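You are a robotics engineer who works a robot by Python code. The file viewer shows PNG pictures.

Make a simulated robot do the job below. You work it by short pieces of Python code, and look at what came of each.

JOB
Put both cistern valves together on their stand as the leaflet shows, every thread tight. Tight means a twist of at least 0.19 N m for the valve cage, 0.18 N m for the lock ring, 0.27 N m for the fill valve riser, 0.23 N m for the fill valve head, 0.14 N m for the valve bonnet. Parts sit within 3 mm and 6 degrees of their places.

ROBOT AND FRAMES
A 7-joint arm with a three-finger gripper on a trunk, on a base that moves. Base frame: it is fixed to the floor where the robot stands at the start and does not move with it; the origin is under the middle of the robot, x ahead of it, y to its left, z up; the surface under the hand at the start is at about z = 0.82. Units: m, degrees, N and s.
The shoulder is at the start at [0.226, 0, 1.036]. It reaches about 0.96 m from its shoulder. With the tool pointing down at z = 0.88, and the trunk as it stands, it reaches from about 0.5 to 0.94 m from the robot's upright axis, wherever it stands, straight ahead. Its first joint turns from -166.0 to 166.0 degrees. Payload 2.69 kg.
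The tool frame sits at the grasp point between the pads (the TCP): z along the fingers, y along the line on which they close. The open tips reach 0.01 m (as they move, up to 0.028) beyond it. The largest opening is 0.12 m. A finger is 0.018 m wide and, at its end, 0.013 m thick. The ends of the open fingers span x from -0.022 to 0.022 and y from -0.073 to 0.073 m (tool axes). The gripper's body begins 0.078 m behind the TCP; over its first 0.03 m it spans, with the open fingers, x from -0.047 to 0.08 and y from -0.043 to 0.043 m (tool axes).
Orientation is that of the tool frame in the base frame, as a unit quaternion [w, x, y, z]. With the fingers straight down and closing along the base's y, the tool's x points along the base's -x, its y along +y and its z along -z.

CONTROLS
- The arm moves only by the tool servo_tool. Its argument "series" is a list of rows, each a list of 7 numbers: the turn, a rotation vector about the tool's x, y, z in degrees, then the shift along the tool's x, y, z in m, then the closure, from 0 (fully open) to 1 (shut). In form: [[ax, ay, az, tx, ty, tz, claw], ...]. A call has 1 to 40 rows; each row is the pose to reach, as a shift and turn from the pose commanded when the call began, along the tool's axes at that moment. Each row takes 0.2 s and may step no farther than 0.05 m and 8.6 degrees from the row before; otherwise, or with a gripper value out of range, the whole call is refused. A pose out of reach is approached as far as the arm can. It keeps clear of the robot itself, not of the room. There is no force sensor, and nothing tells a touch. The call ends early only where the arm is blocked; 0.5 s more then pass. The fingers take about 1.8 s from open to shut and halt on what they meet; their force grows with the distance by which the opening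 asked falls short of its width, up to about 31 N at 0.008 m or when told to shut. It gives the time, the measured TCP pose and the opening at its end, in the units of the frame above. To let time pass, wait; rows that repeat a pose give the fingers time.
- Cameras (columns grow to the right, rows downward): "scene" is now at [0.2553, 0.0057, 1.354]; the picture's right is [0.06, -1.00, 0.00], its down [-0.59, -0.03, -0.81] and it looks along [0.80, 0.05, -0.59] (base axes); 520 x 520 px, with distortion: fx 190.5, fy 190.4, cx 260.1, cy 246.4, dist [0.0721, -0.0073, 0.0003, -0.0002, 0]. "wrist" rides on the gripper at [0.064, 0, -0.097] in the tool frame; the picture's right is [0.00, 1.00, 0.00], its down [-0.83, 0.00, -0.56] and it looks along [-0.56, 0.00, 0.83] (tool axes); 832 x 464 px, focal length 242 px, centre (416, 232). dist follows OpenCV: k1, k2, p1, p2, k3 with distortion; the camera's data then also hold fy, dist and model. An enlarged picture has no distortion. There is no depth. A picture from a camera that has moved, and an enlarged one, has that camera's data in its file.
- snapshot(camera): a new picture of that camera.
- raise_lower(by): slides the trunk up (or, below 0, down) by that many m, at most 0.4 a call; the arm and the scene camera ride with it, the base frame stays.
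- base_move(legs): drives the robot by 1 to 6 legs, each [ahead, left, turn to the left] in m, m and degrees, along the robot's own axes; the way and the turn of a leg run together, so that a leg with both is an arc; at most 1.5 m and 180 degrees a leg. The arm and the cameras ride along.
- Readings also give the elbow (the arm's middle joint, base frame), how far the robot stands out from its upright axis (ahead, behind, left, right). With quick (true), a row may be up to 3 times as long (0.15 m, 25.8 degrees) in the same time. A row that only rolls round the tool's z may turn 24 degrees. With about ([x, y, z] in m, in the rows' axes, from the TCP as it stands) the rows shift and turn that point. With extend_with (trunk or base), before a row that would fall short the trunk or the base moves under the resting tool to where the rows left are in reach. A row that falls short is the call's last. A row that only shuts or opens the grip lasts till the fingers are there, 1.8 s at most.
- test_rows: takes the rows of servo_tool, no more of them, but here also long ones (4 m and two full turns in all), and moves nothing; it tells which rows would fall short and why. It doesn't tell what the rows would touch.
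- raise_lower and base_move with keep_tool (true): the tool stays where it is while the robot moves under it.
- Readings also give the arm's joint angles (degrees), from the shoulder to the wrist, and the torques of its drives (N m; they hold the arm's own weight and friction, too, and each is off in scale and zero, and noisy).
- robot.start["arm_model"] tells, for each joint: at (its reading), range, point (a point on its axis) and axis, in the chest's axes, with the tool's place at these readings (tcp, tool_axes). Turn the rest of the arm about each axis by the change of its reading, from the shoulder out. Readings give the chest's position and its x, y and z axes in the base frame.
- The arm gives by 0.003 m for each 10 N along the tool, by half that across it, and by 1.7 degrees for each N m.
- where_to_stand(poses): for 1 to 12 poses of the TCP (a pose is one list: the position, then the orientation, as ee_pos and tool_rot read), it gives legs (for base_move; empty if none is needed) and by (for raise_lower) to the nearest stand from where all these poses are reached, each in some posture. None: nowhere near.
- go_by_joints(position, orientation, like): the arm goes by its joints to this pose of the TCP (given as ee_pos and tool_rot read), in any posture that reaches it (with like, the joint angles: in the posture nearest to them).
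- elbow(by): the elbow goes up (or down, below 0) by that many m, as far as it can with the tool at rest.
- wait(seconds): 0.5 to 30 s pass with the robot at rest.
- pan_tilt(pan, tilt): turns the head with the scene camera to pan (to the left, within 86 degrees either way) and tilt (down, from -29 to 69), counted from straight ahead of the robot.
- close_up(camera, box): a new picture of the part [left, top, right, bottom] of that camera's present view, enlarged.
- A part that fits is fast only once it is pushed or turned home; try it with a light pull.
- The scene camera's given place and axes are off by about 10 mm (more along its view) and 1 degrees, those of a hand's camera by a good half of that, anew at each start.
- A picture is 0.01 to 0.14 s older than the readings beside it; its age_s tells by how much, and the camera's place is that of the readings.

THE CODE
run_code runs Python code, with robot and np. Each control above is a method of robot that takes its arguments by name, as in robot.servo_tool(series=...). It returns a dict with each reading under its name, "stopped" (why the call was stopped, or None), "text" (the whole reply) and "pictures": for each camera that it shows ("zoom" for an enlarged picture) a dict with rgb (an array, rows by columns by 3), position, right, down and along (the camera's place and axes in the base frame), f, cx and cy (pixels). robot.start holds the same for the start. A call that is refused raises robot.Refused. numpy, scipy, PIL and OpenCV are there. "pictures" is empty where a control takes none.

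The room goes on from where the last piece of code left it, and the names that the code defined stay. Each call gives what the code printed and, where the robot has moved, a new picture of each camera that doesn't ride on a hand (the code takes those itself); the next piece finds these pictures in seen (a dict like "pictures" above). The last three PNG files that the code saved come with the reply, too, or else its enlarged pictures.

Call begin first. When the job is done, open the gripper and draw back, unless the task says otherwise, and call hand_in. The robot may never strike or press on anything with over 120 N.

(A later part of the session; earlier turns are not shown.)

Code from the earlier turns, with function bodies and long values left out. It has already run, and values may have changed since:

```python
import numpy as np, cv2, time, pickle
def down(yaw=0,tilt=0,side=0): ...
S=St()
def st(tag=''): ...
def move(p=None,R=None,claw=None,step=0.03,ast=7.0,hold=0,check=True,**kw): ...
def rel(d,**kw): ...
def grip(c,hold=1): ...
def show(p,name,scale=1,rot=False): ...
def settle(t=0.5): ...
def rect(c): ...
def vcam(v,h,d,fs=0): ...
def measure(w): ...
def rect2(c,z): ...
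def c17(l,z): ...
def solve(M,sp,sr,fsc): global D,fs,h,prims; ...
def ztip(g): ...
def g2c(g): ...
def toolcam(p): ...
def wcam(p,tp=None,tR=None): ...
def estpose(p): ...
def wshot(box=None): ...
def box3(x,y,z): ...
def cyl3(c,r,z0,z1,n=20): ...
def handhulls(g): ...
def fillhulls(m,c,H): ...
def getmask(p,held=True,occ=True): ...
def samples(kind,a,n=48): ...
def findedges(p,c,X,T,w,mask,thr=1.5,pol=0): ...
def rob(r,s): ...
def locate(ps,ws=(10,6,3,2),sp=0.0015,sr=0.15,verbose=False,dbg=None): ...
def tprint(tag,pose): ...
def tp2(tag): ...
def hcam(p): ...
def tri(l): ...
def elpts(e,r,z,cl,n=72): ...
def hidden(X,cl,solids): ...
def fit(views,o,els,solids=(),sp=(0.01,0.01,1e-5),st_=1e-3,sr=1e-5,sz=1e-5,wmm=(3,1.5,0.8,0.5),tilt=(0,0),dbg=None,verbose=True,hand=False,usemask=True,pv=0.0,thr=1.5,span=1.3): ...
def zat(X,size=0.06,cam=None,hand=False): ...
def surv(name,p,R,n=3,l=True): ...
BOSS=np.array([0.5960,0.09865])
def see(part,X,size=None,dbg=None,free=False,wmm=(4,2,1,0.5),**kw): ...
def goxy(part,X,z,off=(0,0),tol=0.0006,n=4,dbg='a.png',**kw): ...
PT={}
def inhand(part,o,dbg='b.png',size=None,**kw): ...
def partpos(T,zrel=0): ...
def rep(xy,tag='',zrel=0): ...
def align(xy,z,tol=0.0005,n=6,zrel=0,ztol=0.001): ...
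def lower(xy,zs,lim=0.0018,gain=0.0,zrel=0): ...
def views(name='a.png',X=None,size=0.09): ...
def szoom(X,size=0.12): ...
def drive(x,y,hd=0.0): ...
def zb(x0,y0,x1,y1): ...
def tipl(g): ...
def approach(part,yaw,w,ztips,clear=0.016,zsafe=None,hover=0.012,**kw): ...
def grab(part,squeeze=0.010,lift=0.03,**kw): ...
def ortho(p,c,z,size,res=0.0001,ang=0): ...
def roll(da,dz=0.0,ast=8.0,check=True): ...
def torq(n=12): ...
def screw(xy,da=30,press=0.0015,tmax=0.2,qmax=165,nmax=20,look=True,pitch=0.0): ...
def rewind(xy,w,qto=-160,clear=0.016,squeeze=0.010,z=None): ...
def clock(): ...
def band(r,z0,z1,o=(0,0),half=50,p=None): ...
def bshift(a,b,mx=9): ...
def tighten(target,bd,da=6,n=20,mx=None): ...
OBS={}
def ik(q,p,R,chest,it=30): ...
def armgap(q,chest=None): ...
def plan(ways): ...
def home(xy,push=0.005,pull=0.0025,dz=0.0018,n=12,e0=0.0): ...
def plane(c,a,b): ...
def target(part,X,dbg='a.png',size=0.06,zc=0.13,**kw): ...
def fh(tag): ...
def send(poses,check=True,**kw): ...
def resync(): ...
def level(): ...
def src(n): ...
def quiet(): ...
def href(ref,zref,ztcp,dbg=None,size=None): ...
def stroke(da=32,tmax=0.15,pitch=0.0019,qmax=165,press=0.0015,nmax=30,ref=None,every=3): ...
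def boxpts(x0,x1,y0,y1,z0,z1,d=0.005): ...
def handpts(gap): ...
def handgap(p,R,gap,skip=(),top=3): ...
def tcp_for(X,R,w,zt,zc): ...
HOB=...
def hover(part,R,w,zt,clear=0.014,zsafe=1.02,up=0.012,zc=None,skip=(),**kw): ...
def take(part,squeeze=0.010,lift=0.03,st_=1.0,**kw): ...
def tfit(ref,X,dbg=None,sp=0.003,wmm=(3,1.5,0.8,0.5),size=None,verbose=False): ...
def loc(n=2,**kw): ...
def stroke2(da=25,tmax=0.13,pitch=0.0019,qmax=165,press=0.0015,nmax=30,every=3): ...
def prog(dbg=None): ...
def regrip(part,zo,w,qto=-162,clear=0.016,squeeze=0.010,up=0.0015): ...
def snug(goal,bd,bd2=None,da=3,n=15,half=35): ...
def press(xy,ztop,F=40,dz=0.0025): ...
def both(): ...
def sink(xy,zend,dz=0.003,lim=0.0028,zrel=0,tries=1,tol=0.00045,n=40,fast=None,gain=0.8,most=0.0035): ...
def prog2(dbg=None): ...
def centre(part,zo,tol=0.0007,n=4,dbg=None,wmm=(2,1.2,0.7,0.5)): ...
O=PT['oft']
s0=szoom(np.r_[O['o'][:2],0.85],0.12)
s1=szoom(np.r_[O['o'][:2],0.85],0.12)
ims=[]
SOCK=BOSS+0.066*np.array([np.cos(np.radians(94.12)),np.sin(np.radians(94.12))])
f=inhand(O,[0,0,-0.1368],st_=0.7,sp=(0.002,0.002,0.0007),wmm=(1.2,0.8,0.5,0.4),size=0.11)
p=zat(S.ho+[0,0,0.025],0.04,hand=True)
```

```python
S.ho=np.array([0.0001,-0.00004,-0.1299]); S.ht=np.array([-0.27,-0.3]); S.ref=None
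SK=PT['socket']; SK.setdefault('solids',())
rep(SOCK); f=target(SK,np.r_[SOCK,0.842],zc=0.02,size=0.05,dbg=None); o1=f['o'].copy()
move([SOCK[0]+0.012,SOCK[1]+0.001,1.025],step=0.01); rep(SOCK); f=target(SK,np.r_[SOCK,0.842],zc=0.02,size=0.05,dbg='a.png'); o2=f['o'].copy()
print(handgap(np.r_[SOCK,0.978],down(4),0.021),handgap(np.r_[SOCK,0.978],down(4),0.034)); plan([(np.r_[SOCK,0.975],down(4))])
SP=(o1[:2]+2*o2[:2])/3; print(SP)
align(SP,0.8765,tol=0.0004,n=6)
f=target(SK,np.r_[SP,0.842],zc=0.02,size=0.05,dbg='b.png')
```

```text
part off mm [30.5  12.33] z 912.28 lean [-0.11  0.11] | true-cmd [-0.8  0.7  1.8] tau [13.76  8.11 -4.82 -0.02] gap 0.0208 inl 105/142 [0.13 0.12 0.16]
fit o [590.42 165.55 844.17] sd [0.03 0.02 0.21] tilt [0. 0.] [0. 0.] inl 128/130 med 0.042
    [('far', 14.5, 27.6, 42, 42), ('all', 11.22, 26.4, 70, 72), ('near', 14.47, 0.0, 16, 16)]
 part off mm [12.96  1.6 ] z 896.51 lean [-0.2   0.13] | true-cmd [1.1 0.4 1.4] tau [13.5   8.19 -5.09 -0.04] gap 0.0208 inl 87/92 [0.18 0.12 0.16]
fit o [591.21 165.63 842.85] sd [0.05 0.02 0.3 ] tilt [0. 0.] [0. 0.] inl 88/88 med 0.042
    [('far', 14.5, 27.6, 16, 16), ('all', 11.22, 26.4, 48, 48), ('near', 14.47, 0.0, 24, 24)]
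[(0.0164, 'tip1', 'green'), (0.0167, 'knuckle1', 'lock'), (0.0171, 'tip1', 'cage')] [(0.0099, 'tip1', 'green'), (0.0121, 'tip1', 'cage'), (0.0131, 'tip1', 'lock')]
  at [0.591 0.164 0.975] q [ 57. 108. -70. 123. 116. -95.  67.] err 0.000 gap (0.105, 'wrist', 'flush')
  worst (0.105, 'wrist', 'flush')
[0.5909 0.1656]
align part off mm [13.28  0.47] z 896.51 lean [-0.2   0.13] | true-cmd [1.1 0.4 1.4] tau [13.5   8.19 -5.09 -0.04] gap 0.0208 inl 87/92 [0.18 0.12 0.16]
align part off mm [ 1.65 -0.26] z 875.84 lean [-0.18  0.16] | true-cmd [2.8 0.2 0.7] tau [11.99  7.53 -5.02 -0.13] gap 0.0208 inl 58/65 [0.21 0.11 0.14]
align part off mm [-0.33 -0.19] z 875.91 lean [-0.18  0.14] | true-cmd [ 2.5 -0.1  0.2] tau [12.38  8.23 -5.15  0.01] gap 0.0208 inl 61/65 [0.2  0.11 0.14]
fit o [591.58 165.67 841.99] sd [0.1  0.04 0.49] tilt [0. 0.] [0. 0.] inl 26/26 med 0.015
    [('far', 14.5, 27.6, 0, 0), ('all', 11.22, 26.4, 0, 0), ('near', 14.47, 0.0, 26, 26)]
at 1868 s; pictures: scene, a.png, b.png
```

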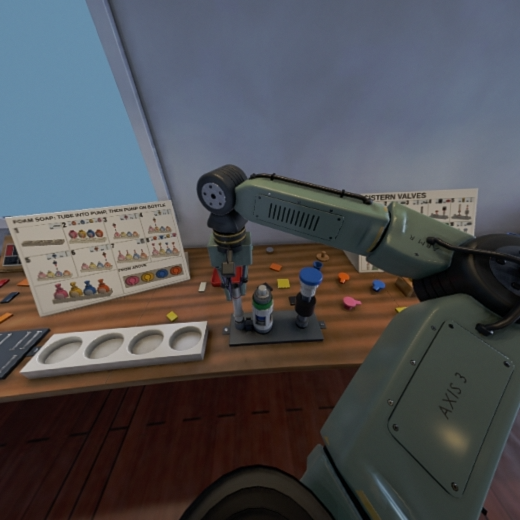

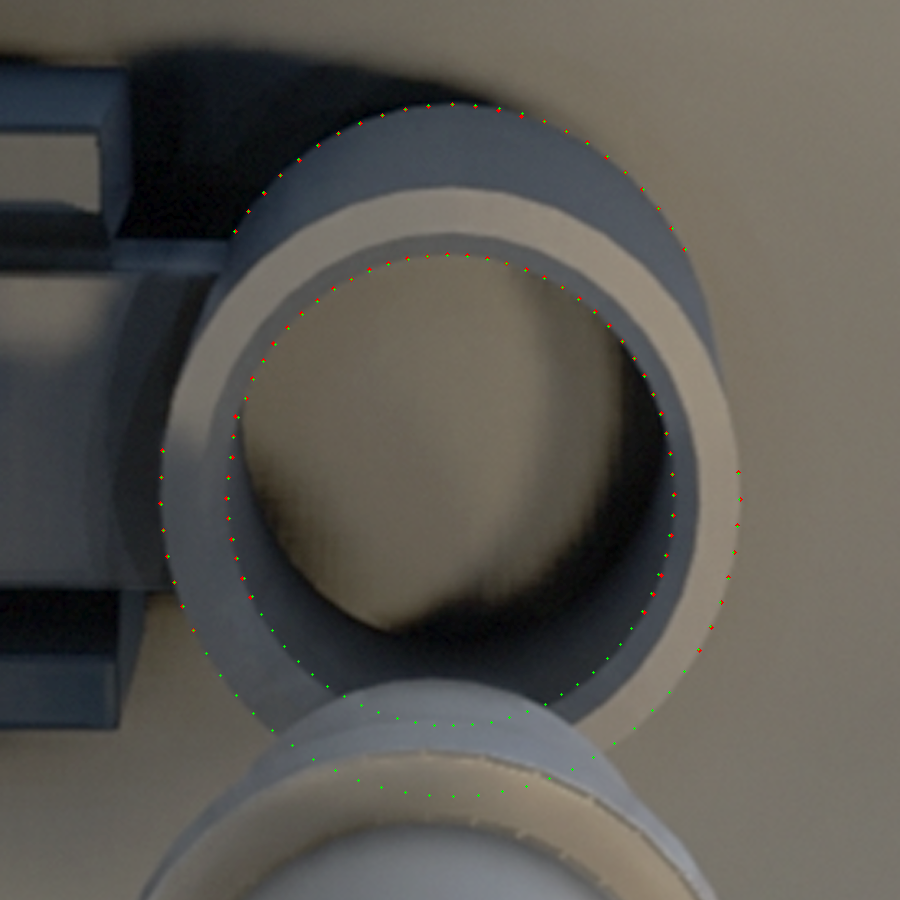

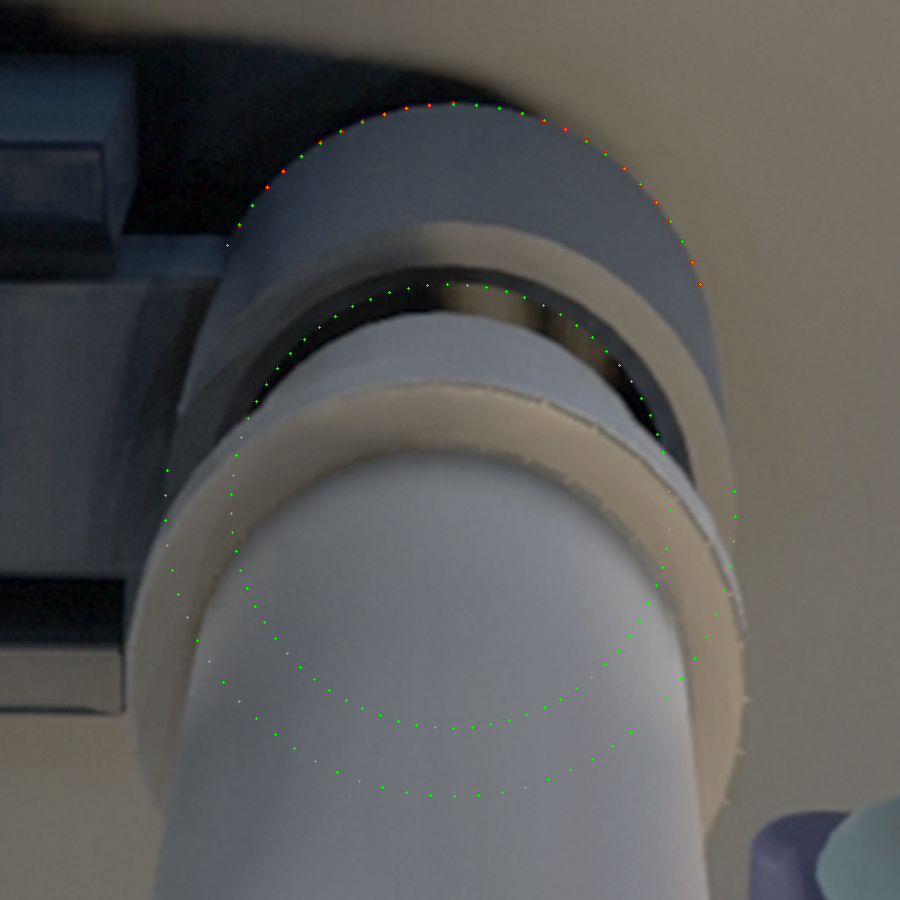

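```python
import inspect
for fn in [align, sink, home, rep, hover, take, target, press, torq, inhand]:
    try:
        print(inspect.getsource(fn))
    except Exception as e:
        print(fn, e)
st()
```

```text
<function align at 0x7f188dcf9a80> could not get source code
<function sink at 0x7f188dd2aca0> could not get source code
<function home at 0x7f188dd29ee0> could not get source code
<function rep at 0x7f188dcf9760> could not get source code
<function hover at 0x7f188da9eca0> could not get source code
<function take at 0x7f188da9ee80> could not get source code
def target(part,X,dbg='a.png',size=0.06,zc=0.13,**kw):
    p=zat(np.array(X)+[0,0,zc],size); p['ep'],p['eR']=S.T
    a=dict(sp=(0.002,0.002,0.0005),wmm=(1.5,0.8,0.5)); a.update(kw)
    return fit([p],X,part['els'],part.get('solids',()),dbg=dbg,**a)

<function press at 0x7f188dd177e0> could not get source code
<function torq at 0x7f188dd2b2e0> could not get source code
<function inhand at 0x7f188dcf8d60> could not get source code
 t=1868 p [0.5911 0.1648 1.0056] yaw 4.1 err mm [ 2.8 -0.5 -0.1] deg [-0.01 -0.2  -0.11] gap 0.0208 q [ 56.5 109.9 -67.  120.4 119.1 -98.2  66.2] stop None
at 1868 s; pictures: none, as the robot has not moved
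```

```python
import re, os
src={}
for i in range(1,40):
    f=f'/workdir/runs/start0/lib{i}.py'
    if not os.path.exists(f):
        f=f'lib{i}.py'
        if not os.path.exists(f): continue
    t=open(f).read()
    for m in re.finditer(r'^def (\w+)\(.*?(?=^\S|\Z)',t,flags=re.S|re.M):
        pass
    parts=re.split(r'(?m)^(?=def |class )',t)
    for p_ in parts:
        m=re.match(r'def (\w+)',p_)
        if m: src[m.group(1)]=(i,p_)
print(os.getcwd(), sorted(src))
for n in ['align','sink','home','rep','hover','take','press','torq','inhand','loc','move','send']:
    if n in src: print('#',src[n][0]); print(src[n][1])
```

```text
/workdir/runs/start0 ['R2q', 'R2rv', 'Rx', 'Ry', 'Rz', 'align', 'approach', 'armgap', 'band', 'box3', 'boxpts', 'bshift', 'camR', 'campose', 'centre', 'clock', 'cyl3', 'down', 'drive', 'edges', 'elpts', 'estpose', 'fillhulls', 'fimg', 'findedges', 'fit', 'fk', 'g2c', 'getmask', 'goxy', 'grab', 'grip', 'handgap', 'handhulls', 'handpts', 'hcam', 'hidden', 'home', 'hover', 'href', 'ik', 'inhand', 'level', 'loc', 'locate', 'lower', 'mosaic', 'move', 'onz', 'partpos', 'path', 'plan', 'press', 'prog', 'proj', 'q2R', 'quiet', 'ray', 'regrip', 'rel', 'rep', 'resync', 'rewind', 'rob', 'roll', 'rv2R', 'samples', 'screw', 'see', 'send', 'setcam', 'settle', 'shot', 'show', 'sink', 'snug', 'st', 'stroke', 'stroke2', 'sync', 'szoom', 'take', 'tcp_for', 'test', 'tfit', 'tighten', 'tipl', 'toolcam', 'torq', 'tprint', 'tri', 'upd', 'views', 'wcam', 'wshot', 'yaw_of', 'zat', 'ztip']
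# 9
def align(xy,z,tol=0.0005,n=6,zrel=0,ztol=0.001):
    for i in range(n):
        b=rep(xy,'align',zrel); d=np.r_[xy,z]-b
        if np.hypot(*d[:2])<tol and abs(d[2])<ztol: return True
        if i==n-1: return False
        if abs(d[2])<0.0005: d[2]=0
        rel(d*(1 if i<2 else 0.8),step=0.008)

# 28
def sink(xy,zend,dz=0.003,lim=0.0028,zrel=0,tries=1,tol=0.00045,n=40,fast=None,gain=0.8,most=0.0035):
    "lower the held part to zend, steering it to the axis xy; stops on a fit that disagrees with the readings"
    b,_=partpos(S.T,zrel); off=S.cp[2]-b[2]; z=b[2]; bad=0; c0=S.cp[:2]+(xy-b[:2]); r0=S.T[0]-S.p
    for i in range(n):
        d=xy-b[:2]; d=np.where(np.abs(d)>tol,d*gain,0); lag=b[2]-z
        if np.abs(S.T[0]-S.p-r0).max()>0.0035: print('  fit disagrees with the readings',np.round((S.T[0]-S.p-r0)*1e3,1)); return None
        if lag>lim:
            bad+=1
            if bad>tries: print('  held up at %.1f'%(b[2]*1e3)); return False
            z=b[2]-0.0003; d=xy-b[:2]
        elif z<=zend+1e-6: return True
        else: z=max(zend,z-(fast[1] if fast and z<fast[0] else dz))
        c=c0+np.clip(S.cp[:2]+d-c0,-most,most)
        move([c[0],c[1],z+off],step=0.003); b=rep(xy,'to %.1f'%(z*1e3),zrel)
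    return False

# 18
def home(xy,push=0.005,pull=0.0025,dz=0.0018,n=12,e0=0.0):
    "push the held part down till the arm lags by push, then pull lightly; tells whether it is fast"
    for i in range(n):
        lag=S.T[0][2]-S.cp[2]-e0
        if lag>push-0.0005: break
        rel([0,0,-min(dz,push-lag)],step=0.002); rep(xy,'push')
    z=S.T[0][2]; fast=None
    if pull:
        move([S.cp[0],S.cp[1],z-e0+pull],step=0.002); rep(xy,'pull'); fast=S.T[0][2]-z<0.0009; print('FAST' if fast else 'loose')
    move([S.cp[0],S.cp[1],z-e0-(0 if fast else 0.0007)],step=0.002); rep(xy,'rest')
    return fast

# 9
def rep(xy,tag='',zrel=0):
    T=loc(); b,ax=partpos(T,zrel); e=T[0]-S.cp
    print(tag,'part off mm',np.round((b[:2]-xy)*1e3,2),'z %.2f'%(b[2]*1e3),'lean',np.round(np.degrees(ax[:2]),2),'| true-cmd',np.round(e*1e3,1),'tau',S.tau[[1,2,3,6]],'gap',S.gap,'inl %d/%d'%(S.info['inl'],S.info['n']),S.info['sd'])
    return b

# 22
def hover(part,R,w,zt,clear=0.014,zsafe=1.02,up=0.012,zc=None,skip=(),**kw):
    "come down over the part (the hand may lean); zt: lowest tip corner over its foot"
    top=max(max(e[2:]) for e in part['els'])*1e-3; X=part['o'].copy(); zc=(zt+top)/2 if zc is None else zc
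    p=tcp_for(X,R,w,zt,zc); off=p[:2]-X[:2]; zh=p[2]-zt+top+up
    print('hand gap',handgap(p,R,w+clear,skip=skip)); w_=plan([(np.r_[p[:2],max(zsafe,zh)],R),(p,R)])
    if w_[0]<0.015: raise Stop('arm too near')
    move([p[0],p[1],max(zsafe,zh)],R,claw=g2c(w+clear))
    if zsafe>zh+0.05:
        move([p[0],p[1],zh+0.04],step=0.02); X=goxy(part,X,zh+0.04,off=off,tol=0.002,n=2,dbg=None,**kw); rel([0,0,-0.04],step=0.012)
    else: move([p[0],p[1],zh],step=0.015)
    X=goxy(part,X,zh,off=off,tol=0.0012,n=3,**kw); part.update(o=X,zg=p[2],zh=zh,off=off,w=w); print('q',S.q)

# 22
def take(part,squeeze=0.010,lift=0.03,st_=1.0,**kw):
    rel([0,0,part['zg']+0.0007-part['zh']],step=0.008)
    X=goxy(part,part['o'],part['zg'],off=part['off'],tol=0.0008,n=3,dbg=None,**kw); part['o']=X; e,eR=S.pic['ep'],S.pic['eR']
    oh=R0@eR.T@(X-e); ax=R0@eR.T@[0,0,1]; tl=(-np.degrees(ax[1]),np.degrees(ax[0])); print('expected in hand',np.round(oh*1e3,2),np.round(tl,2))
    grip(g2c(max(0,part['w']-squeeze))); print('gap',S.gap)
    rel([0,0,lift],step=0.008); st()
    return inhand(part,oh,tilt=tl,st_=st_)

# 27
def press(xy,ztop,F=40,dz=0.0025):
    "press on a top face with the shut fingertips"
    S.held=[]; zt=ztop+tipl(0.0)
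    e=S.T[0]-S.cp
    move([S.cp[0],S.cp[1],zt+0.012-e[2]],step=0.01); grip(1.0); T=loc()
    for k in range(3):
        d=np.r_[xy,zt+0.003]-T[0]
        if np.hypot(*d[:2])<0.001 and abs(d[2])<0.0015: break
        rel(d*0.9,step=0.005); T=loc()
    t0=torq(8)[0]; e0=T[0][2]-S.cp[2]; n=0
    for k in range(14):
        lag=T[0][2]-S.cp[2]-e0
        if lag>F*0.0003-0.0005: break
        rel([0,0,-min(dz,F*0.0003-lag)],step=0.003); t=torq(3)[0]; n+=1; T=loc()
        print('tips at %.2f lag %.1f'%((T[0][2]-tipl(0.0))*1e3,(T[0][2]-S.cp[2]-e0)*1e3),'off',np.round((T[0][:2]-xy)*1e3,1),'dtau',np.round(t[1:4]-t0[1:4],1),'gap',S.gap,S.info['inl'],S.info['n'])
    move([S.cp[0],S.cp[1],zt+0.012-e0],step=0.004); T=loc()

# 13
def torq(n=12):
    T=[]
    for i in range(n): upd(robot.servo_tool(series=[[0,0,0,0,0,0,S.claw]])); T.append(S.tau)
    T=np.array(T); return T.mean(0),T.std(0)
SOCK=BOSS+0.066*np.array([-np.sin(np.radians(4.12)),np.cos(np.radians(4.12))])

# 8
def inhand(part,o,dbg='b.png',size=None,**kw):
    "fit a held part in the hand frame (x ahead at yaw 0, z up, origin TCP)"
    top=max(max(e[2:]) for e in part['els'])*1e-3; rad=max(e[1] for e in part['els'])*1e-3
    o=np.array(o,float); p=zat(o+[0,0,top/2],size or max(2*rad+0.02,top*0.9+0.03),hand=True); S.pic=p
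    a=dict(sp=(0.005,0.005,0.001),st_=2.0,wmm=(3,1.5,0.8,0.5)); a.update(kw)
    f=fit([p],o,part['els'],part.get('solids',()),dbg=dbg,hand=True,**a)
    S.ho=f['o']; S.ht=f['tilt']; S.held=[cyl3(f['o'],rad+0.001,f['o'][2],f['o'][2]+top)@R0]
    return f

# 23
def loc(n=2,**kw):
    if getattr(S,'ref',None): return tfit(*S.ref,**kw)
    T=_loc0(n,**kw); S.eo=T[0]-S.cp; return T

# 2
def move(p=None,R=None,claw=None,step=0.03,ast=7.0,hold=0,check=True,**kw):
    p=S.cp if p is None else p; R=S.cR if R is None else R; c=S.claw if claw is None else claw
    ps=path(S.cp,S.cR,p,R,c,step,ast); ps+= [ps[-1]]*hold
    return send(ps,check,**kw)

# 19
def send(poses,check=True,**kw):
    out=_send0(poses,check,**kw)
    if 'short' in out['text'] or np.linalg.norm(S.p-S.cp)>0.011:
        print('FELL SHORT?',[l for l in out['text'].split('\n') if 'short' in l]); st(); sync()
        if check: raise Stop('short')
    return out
at 1868 s; pictures: none, as the robot has not moved
```

```python
SP=np.array([0.5915,0.16565])
print(align(SP,0.874))
r=sink(SP,0.8475,dz=0.002); print(r); st()
s=robot.snapshot(camera='wrist')
from PIL import Image
Image.fromarray(s['pictures']['wrist']['rgb']).save('a.png')
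```

```text
align part off mm [-0.86 -0.23] z 875.91 lean [-0.18  0.14] | true-cmd [ 2.5 -0.1  0.2] tau [12.38  8.23 -5.15  0.01] gap 0.0208 inl 60/65 [0.2  0.11 0.14]
align part off mm [-1.01  0.64] z 874.77 lean [-0.16  0.15] | true-cmd [1.6 0.6 0.9] tau [12.73  7.82 -4.39  0.01] gap 0.0208 inl 60/65 [0.21 0.11 0.14]
align part off mm [0.02 0.57] z 873.46 lean [-0.14  0.14] | true-cmd [1.6 1.1 0.4] tau [13.23  8.26 -4.66 -0.11] gap 0.0208 inl 57/63 [0.2  0.11 0.14]
align part off mm [ 0.19 -0.2 ] z 874.57 lean [-0.21  0.11] | true-cmd [1.7 0.8 1.1] tau [12.77  8.36 -5.37 -0.13] gap 0.0208 inl 61/66 [0.2  0.11 0.14]
True
to 872.6 part off mm [ 0.16 -0.4 ] z 872.42 lean [-0.16  0.12] | true-cmd [1.7 0.6 0.9] tau [13.11  7.66 -4.29  0.06] gap 0.0208 inl 59/64 [0.2  0.11 0.14]
to 870.6 part off mm [ 0.05 -0.34] z 871.00 lean [-0.16  0.14] | true-cmd [1.6 0.7 1.5] tau [13.5   8.15 -4.72  0.01] gap 0.0208 inl 60/64 [0.19 0.11 0.14]
to 868.6 part off mm [-0.2 -0.4] z 868.63 lean [-0.14  0.11] | true-cmd [1.4 0.6 1.1] tau [13.04  7.54 -4.11  0.07] gap 0.0208 inl 60/61 [0.17 0.11 0.14]
to 866.6 part off mm [ 0.03 -0.35] z 867.32 lean [-0.19  0.13] | true-cmd [1.5 0.7 1.8] tau [12.77  7.83 -4.77 -0.04] gap 0.0208 inl 57/58 [0.19 0.11 0.14]
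to 864.6 part off mm [-0.09  0.68] z 864.78 lean [-0.17  0.14] | true-cmd [1.5 1.7 1.3] tau [13.86  8.02 -4.94 -0.05] gap 0.0208 inl 56/57 [0.21 0.1  0.14]
to 862.6 part off mm [-0.06 -0.23] z 863.08 lean [-0.16  0.14] | true-cmd [1.5 1.4 1.6] tau [12.98  7.84 -4.22 -0.08] gap 0.0208 inl 49/53 [0.21 0.1  0.14]
to 860.6 part off mm [-0.04 -0.3 ] z 861.05 lean [-0.14  0.12] | true-cmd [1.6 1.2 1.5] tau [13.09  7.99 -4.49 -0.06] gap 0.0208 inl 47/52 [0.21 0.1  0.13]
to 858.6 part off mm [ 0.19 -0.2 ] z 859.42 lean [-0.05  0.16] | true-cmd [2.  1.4 1.9] tau [13.36  7.69 -4.73  0.04] gap 0.0208 inl 52/52 [0.21 0.1  0.13]
to 856.6 part off mm [ 0.64 -0.28] z 856.77 lean [-0.17 -0.  ] | true-cmd [2.2 1.  1.3] tau [13.53  7.86 -4.62  0.04] gap 0.0208 inl 48/53 [0.21 0.1  0.13]
to 854.6 part off mm [ 0.48 -0.27] z 854.64 lean [-0.29  0.12] | true-cmd [2.3 1.3 1.1] tau [12.96  8.31 -4.78 -0.03] gap 0.0208 inl 47/51 [0.21 0.1  0.13]
to 852.6 part off mm [-0.06 -0.48] z 853.48 lean [-0.46  0.15] | true-cmd [1.7 1.1 2. ] tau [13.92  8.27 -4.04  0.14] gap 0.0208 inl 52/52 [0.2  0.1  0.13]
to 850.6 part off mm [-0.18  0.36] z 850.31 lean [-0.38  0.19] | true-cmd [1.8 1.7 0.8] tau [13.41  7.54 -3.4   0.06] gap 0.0208 inl 48/51 [0.21 0.1  0.13]
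to 848.6 part off mm [0.05 0.03] z 849.79 lean [-0.39  0.14] | true-cmd [2.  1.2 2.3] tau [13.34  7.55 -3.53 -0.02] gap 0.0208 inl 48/52 [0.21 0.1  0.13]
to 847.5 part off mm [ 0.36 -0.02] z 849.81 lean [-0.37  0.15] | true-cmd [2.4 1.2 3.4] tau [11.08  5.71 -2.85  0.01] gap 0.0208 inl 51/52 [0.21 0.1  0.13]
True
 t=1876 p [0.5916 0.1647 0.9786] yaw 4.0 err mm [2.3 0.5 2.3] deg [ 0.   -0.43 -0.23] gap 0.0208 q [ 56.5 107.9 -69.7 122.7 116.  -96.3  67. ] stop None
at 1876 s; pictures: scene, a.png
```

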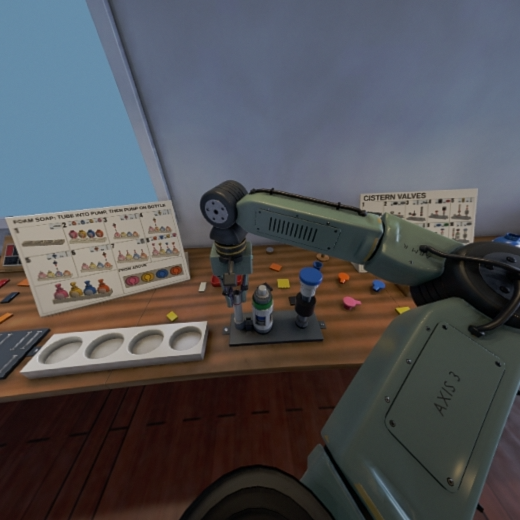

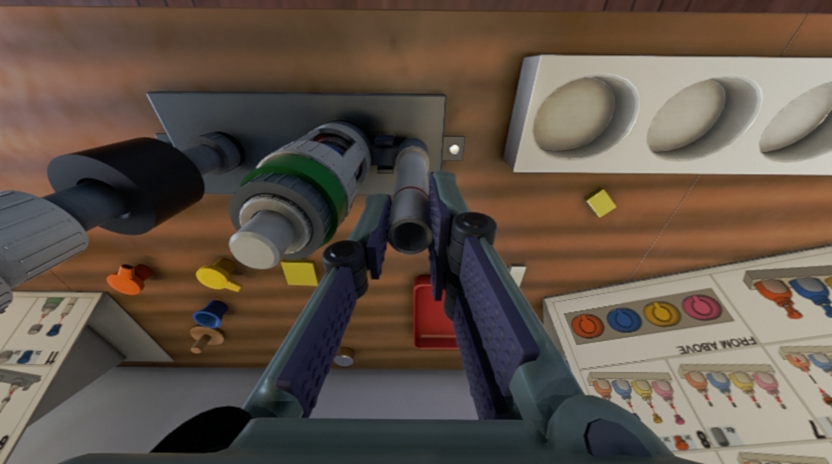

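```python
for i in range(3):
    rel([0,0,-0.0016],step=0.002); rep(SP,'push')
print(torq(6))
p=zat(np.array([SP[0],SP[1],0.872]),0.06)
Image.fromarray(p['rgb']).save('a.png')
print(PT['overflow']['els'] if 'overflow' in PT else PT.keys())
```

```text
push part off mm [ 0.37 -0.02] z 849.79 lean [-0.37  0.07] | true-cmd [2.4 1.  5. ] tau [11.74  4.79 -1.78 -0.03] gap 0.0208 inl 48/52 [0.21 0.1  0.13]
push part off mm [0.49 0.08] z 849.52 lean [-0.44  0.08] | true-cmd [2.3 1.1 6.3] tau [11.19  3.41 -1.8  -0.02] gap 0.0208 inl 47/51 [0.21 0.1  0.13]
push part off mm [0.69 0.24] z 849.61 lean [-0.59 -0.04] | true-cmd [2.2 1.  8. ] tau [11.19  2.29 -1.98 -0.05] gap 0.0208 inl 48/52 [0.21 0.1  0.13]
(array([ 0.3567, 11.2167,  2.4717, -1.485 , -0.1317, -0.52  , -0.0517]), array([0.2461, 0.3678, 0.3592, 0.2407, 0.0248, 0.0465, 0.0362]))
dict_keys(['seal', 'washer', 'lock', 'green', 'seat', 'socket', 'riser', 'float', 'red', 'head', 'filter', 'dia', 'lift', 'oft', 'weight', 'bfloat', 'funnel', 'button', 'cage', 'bonnet', 'cap'])
at 1880 s; pictures: scene, a.png
```

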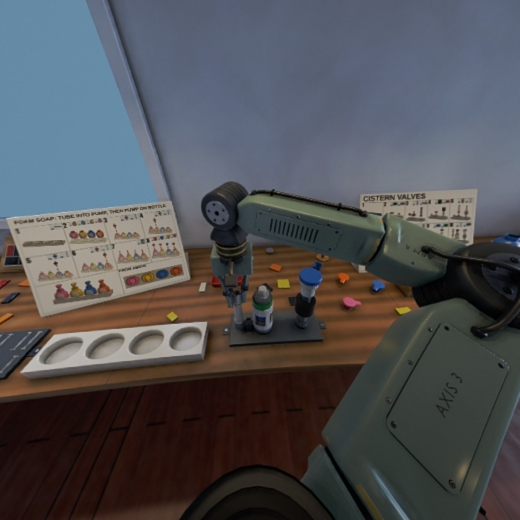

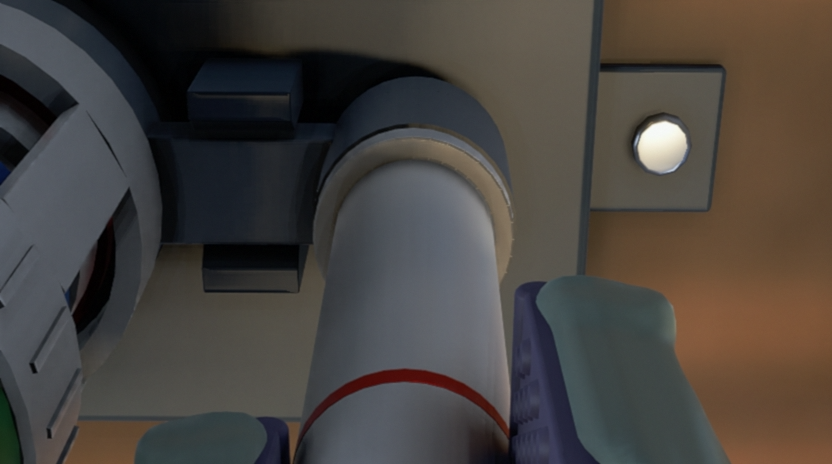

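```python
print(PT['oft']['els']); print(PT['socket']['els'],PT['socket']['o'])
rel([0,0,0.0068],step=0.002); rep(SP,'rest'); print(torq(6)[0])
rel([0,0,0.002],step=0.002); rep(SP,'pull'); print(torq(6)[0])
rel([0,0,0.0015],step=0.002); rep(SP,'pull'); print(torq(6)[0])
p=zat(np.array([SP[0],SP[1],0.872]),0.06)
Image.fromarray(p['rgb']).save('a.png')
```

```text
[('far', 10.97, 136.6), ('all', 8.17, 137.25), ('cyl', 11.05, 45, 100), ('near', 14.1, 32.2), ('far', 14.0, 32.4), ('near', 11.05, 32.4)]
Traceback (most recent call last):
  File "code190", line 1, in <module>
    print(PT['oft']['els']); print(PT['socket']['els'],PT['socket']['o'])
                                                       ~~~~~~~~~~~~^^^^^
KeyError: 'o'
at 1880 s; pictures: none, as the robot has not moved
```

```python
rel([0,0,0.0068],step=0.002); rep(SP,'rest'); print(torq(6)[0])
rel([0,0,0.002],step=0.002); rep(SP,'pull'); print(torq(6)[0])
rel([0,0,0.0015],step=0.002); rep(SP,'pull'); print(torq(6)[0])
p=zat(np.array([SP[0],SP[1],0.872]),0.06)
Image.fromarray(p['rgb']).save('a.png')
```

```text
rest part off mm [0.89 0.27] z 849.54 lean [-0.51 -0.09] | true-cmd [2.6 0.9 1.1] tau [12.73  7.82 -4.47 -0.08] gap 0.0208 inl 47/51 [0.21 0.1  0.13]
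[ 0.6467 13.3083  7.5633 -4.2583 -0.2017 -0.84   -0.035 ]
pull part off mm [0.8  0.22] z 849.66 lean [-0.43 -0.04] | true-cmd [ 2.7  1.  -0.8] tau [14.66 10.06 -5.78 -0.03] gap 0.0208 inl 47/51 [0.21 0.1  0.13]
[-0.0667 14.2583  9.6533 -5.31   -0.2217 -0.3667  0.0333]
pull part off mm [ 0.65 -0.12] z 854.13 lean [-0.49  0.14] | true-cmd [2.4 1.1 2.2] tau [13.51  7.96 -3.63 -0.09] gap 0.0208 inl 48/52 [0.21 0.1  0.13]
[-0.4467 13.3067  8.295  -4.3483 -0.0733 -0.0483 -0.015 ]
at 1887 s; pictures: scene, a.png
```

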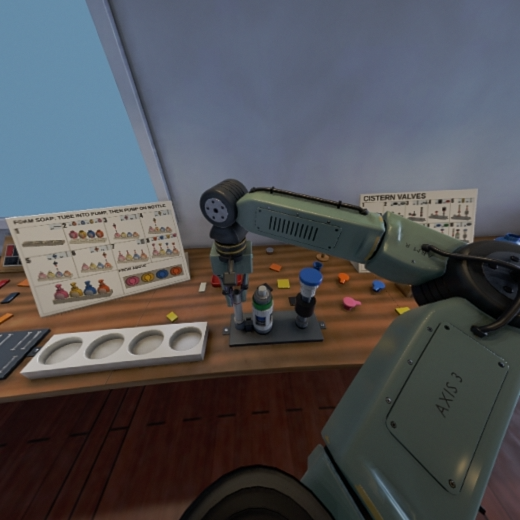

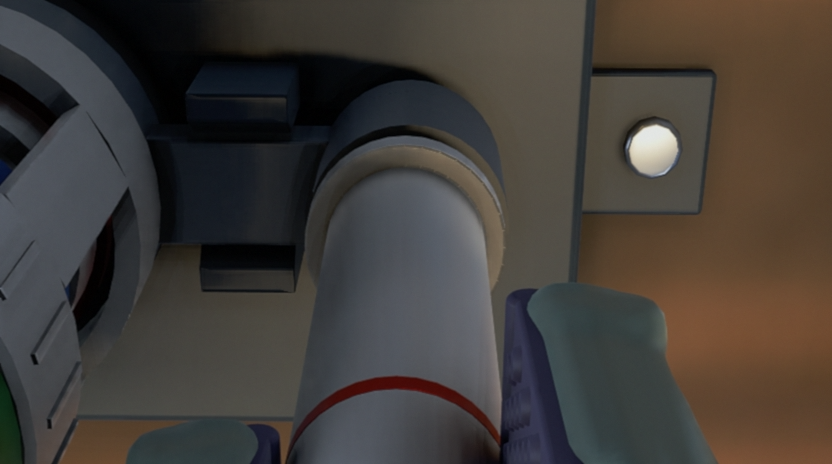

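```python
SP2=SP+np.array([0.0005,0.0])
for i in range(6):
    rel([0,0,-0.0017],step=0.002); rep(SP,'push')
print(torq(6)[0])
rel([0,0,0.0064],step=0.002); rep(SP,'rest'); print(torq(6)[0])
rel([0,0,0.0016],step=0.002); rep(SP,'pull'); print(torq(8)[0])
```

```text
push part off mm [ 0.49 -0.38] z 852.91 lean [-0.44  0.12] | true-cmd [2.3 0.8 2.7] tau [13.29  7.8  -4.19  0.04] gap 0.0208 inl 53/53 [0.2  0.1  0.13]
push part off mm [ 0.43 -0.4 ] z 850.68 lean [-0.4   0.11] | true-cmd [2.4 0.7 2.2] tau [12.97  7.96 -4.56 -0.05] gap 0.0208 inl 48/52 [0.21 0.1  0.13]
push part off mm [ 0.38 -0.34] z 849.82 lean [-0.5   0.11] | true-cmd [2.1 0.8 3. ] tau [12.05  6.97 -3.78 -0.05] gap 0.0208 inl 48/52 [0.21 0.1  0.13]
push part off mm [ 0.38 -0.3 ] z 849.59 lean [-0.52 -0.04] | true-cmd [2.  0.5 4.5] tau [11.77  6.14 -2.59 -0.11] gap 0.0208 inl 48/50 [0.21 0.1  0.13]
push part off mm [ 0.49 -0.26] z 849.30 lean [-0.36 -0.1 ] | true-cmd [2.5 0.4 5.9] tau [11.88  4.04 -2.83 -0.03] gap 0.0208 inl 48/51 [0.2  0.1  0.13]
push part off mm [ 0.54 -0.3 ] z 849.35 lean [-0.36 -0.11] | true-cmd [2.6 0.3 7.6] tau [10.41  2.88 -2.87 -0.06] gap 0.0208 inl 47/50 [0.2  0.1  0.13]
[ 0.2033 11.505   3.415  -2.5967 -0.8183 -0.27   -0.035 ]
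rest part off mm [ 0.89 -0.43] z 849.58 lean [-0.46  0.12] | true-cmd [2.7 0.7 1.5] tau [13.76  7.95 -5.14  0.02] gap 0.0208 inl 47/50 [0.22 0.1  0.13]
[-0.3033 13.435   7.9233 -4.49   -0.0783 -0.02   -0.0133]
pull part off mm [ 0.09 -0.26] z 850.49 lean [-0.38 -0.01] | true-cmd [2.1 0.6 0.8] tau [13.27  7.79 -3.98 -0.06] gap 0.0208 inl 48/50 [0.21 0.1  0.13]
[ 0.0275 13.2513  7.4863 -3.8475  0.1812 -0.5875  0.    ]
at 1898 s; pictures: scene, 5846_zoom.png, 5847_zoom.png, 5848_zoom.png
```

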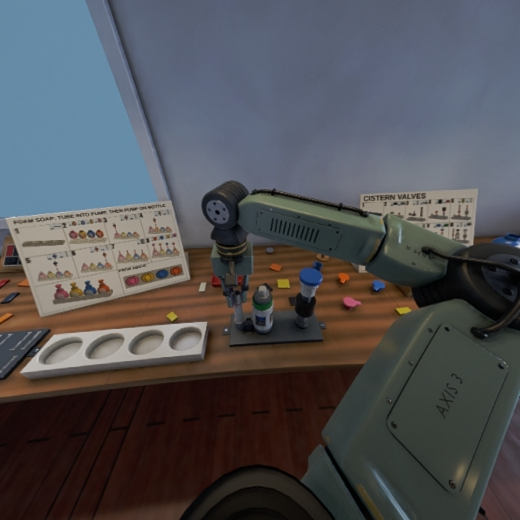

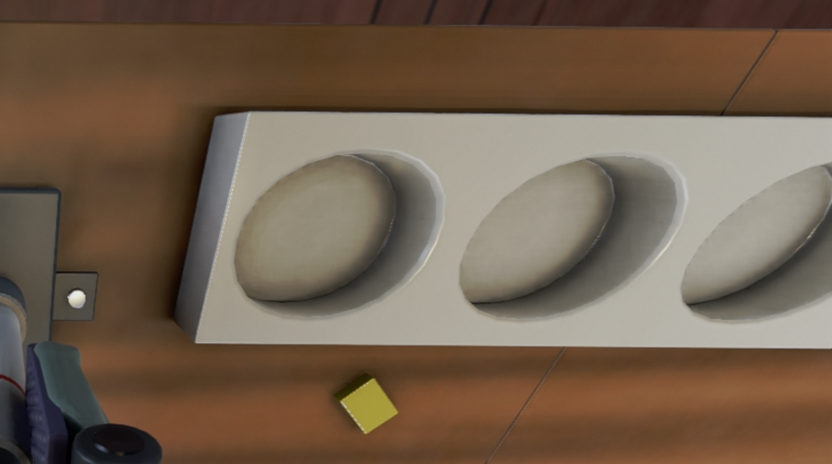

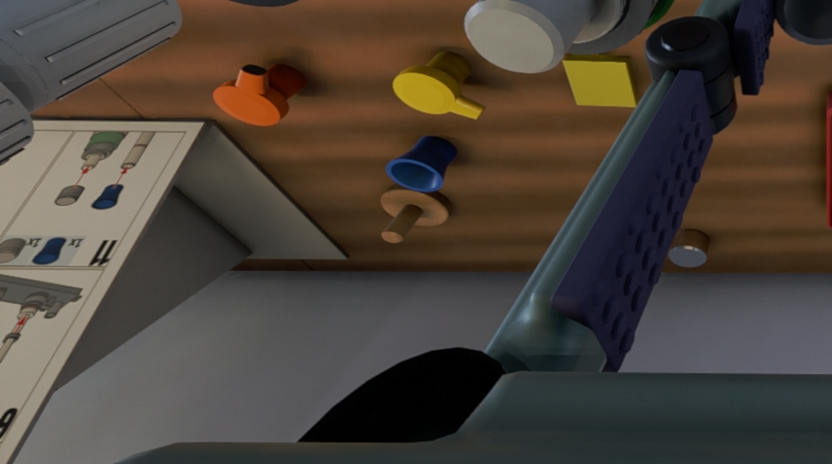

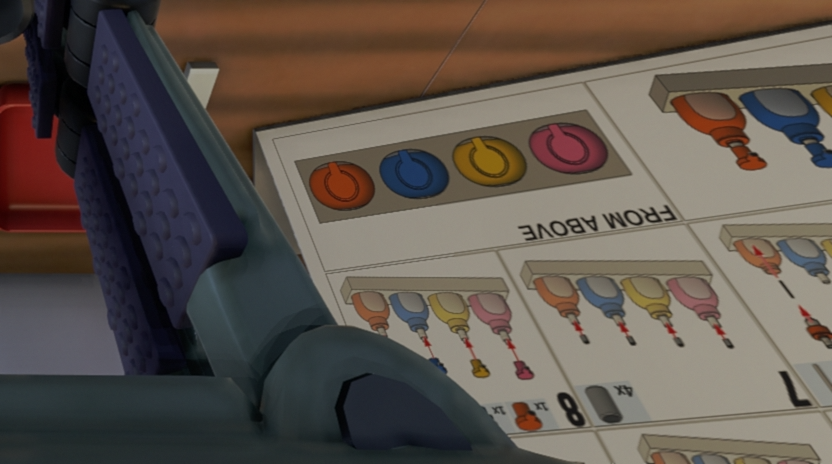

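```python
for i in range(5):
    rel([0,0,-0.00185],step=0.002); rep(SP,'push')
print(torq(6)[0])
rel([0,0,0.0078],step=0.002); rep(SP,'rest'); print(torq(6)[0])
rel([0,0,0.0016],step=0.002); rep(SP,'pull'); print(torq(8)[0]); quiet()
```

```text
push part off mm [-0.42 -0.09] z 849.54 lean [-0.11  0.15] | true-cmd [2.2 1.1 1.7] tau [13.28  7.15 -4.55  0.08] gap 0.0208 inl 47/51 [0.21 0.1  0.13]
push part off mm [-0.45 -0.11] z 849.77 lean [-0.09  0.14] | true-cmd [2.2 1.1 3.7] tau [13.18  6.61 -3.54  0.07] gap 0.0208 inl 51/51 [0.21 0.1  0.13]
push part off mm [-0.22 -0.08] z 849.61 lean [-0.19  0.12] | true-cmd [2.2 1.1 5.4] tau [10.53  4.38 -2.63  0.02] gap 0.0208 inl 46/50 [0.21 0.1  0.13]
push part off mm [-0.35 -0.04] z 849.50 lean [-0.1   0.13] | true-cmd [2.3 1.1 7.2] tau [11.04  3.32 -2.13  0.02] gap 0.0208 inl 46/50 [0.21 0.1  0.13]
push part off mm [-0.23  0.13] z 849.52 lean [-0.1   0.07] | true-cmd [2.4 1.2 9. ] tau [10.13  1.38 -1.66 -0.11] gap 0.0208 inl 46/51 [0.21 0.1  0.13]
[-0.6483 10.4217  2.3033 -1.4467 -0.5533  0.295  -0.0233]
rest part off mm [-0.09  0.31] z 849.68 lean [-0.15  0.08] | true-cmd [2.4 1.4 1.4] tau [13.15  8.1  -4.82 -0.06] gap 0.0208 inl 46/51 [0.21 0.1  0.13]
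[-0.3033 13.1733  7.97   -4.3833  0.015  -0.0633  0.015 ]
pull part off mm [-0.22  0.3 ] z 850.55 lean [-0.1   0.08] | true-cmd [2.4 1.4 0.7] tau [14.07  8.42 -4.47 -0.01] gap 0.0208 inl 48/53 [0.21 0.1  0.13]
[-0.3763 13.25    8.1038 -4.245  -0.0312 -0.03   -0.0163]
at 1908 s; pictures: scene, x.png
```

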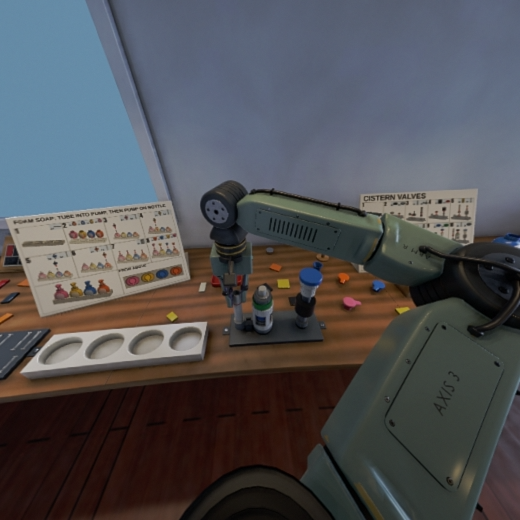

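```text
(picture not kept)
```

```python
for i in range(3):
    rel([0,0,0.004],step=0.003); rep(SP,'up')
r=sink(SP,0.8485,dz=0.003); print(r)
for i in range(3):
    rel([0,0,-0.0018],step=0.002); rep(SP,'push')
print(torq(6)[0])
lag=S.T[0][2]-S.cp[2]
rel([0,0,lag-0.0013],step=0.002); rep(SP,'rest'); print(torq(6)[0])
rel([0,0,0.0016],step=0.002); rep(SP,'pull'); print(torq(8)[0]); quiet()
```

```text
up part off mm [-0.07  0.2 ] z 854.98 lean [-0.09  0.14] | true-cmd [2.6 1.4 1.1] tau [13.23  8.12 -4.49  0.03] gap 0.0208 inl 47/51 [0.21 0.1  0.13]
up part off mm [-0.1   0.67] z 858.94 lean [-0.27  0.17] | true-cmd [2.1 1.9 1.1] tau [13.16  7.49 -5.06  0.03] gap 0.0208 inl 47/53 [0.21 0.1  0.14]
up part off mm [-0.21  0.66] z 863.29 lean [-0.2   0.13] | true-cmd [2.2 1.8 1.4] tau [13.57  8.01 -4.46 -0.03] gap 0.0208 inl 48/57 [0.2  0.1  0.14]
to 860.3 part off mm [-0.1  -0.01] z 860.46 lean [-0.17  0.06] | true-cmd [2.3 1.5 1.6] tau [13.    7.88 -4.36 -0.1 ] gap 0.0208 inl 48/52 [0.21 0.1  0.13]
to 857.3 part off mm [-0.06 -0.18] z 857.16 lean [-0.1   0.07] | true-cmd [2.5 1.4 1.3] tau [13.53  8.12 -5.24  0.01] gap 0.0208 inl 48/52 [0.21 0.1  0.13]
to 854.3 part off mm [-0.02 -0.22] z 854.78 lean [-0.07  0.05] | true-cmd [2.7 1.3 1.9] tau [12.7   8.05 -4.03  0.  ] gap 0.0208 inl 47/51 [0.21 0.1  0.13]
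to 851.3 part off mm [ 0.16 -0.24] z 851.44 lean [-0.09  0.06] | true-cmd [2.8 1.3 1.6] tau [13.4   8.36 -4.11 -0.03] gap 0.0208 inl 46/50 [0.22 0.1  0.13]
to 848.5 part off mm [-0.17 -0.21] z 849.68 lean [-0.15  0.04] | true-cmd [2.3 1.3 2.6] tau [12.39  6.86 -3.41 -0.02] gap 0.0208 inl 47/51 [0.21 0.1  0.13]
True
push part off mm [0.09 0.21] z 849.57 lean [-0.23  0.01] | true-cmd [2.4 1.6 4.3] tau [11.62  5.6  -2.82 -0.17] gap 0.0208 inl 48/51 [0.21 0.1  0.13]
push part off mm [0.09 0.26] z 849.32 lean [-0.24  0.  ] | true-cmd [2.4 1.7 5.8] tau [11.26  3.48 -2.32  0.  ] gap 0.0208 inl 48/51 [0.21 0.1  0.13]
push part off mm [0.09 0.26] z 849.30 lean [-0.25  0.  ] | true-cmd [2.4 1.7 7.6] tau [10.77  2.83 -2.01  0.05] gap 0.0208 inl 48/51 [0.2  0.1  0.13]
[ 0.5    11.1183  3.2633 -2.0333 -0.185  -0.5917 -0.0283]
rest part off mm [0.15 0.29] z 849.29 lean [-0.23 -0.03] | true-cmd [2.5 1.6 1.3] tau [12.38  7.49 -3.86 -0.04] gap 0.0208 inl 48/51 [0.21 0.1  0.13]
[ 0.6867 12.825   6.855  -4.04   -0.2267 -0.8167 -0.0467]
pull part off mm [0.01 0.25] z 849.22 lean [-0.26  0.05] | true-cmd [ 2.3  1.8 -0.4] tau [13.17  7.84 -4.43  0.03] gap 0.0208 inl 47/50 [0.2  0.1  0.13]
[-0.0938 13.3587  8.4463 -4.1387  0.4662 -0.5763  0.0462]
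at 1922 s; pictures: scene, x.png
```

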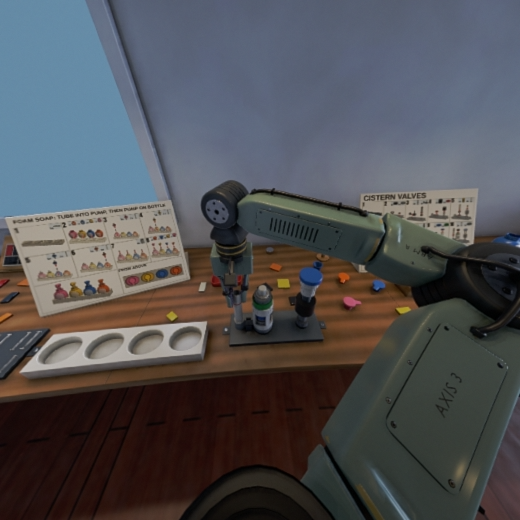

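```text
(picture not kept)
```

```python
rel([0,0,0.0007],step=0.002); rep(SP,'pull'); print(torq(10)[0]); quiet()
```

```text
pull part off mm [0.29 0.19] z 849.43 lean [-0.18  0.02] | true-cmd [ 2.7  1.6 -0.9] tau [13.91  9.32 -5.   -0.05] gap 0.0208 inl 48/51 [0.2  0.1  0.13]
[-0.238 14.207  9.73  -5.206 -0.003 -0.192  0.004]
at 1925 s; pictures: scene, x.png
```

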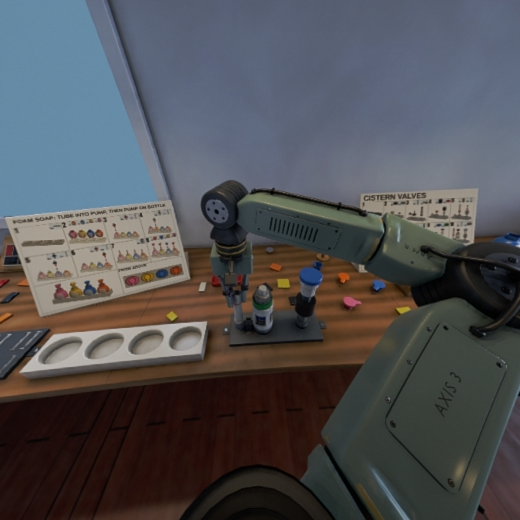

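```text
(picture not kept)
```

```python
rel([0,0,-0.003],step=0.002); rep(SP,'rest')
grip(g2c(0.026)); print(S.gap); grip(g2c(0.032)); print(S.gap)
S.held=[]
rel([0,0,0.02],step=0.005); rel([0,0,0.05],step=0.012); st()
T=loc(); print(T[0])
p=zat(np.array([SP[0],SP[1],0.94]),0.14)
Image.fromarray(p['rgb']).save('a.png')
print(PT['cap']); print(PT['funnel']); print(PT['button']); print(PT['lift']['els'])
```

```text
rest part off mm [-0.13  0.17] z 849.28 lean [-0.19  0.12] | true-cmd [2.3 1.9 2. ] tau [13.04  7.93 -3.9  -0.05] gap 0.0208 inl 47/50 [0.21 0.1  0.13]
0.026
0.032
 t=1930 p [0.5918 0.1634 1.0491] yaw 4.2 err mm [ 2.5 -0.3  1.9] deg [ 0.11 -0.2   0.  ] gap 0.0320 q [  56.   112.1  -62.8  116.   122.5 -102.2   65.1] stop None
[0.5917 0.1647 1.0493]
{'o': array([0.9736, 0.2545, 0.8202]), 'els': [('far', 26.5, 10.0), ('near', 26.48, 0), ('near', 26.52, 10.1), ('near', 25.0, 11.55)], 'solids': [(26, 0, 10)], 'zg': np.float64(0.8520471331633466), 'zh': np.float64(0.8726471331633466), 'off': array([-0.003 , -0.0002]), 'w': 0.053}
{'o': array([ 0.8575, -0.1225,  0.8202]), 'els': [('far', np.float64(20.17), np.float64(21.33)), ('all', np.float64(15.84), np.float64(25.97)), ('near', np.float64(13.94), np.float64(0.0))]}
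{'o': array([0.9706, 0.066 , 0.8202]), 'els': [('far', np.float64(16.68), np.float64(16.74)), ('near', np.float64(16.93), np.float64(0.0))]}
[('far', 9.85, 123.85), ('cyl', 10.05, 25, 115), ('near', 19.92, 0), ('all', 20.03, 12.08)]
at 1930 s; pictures: scene, a.png
```

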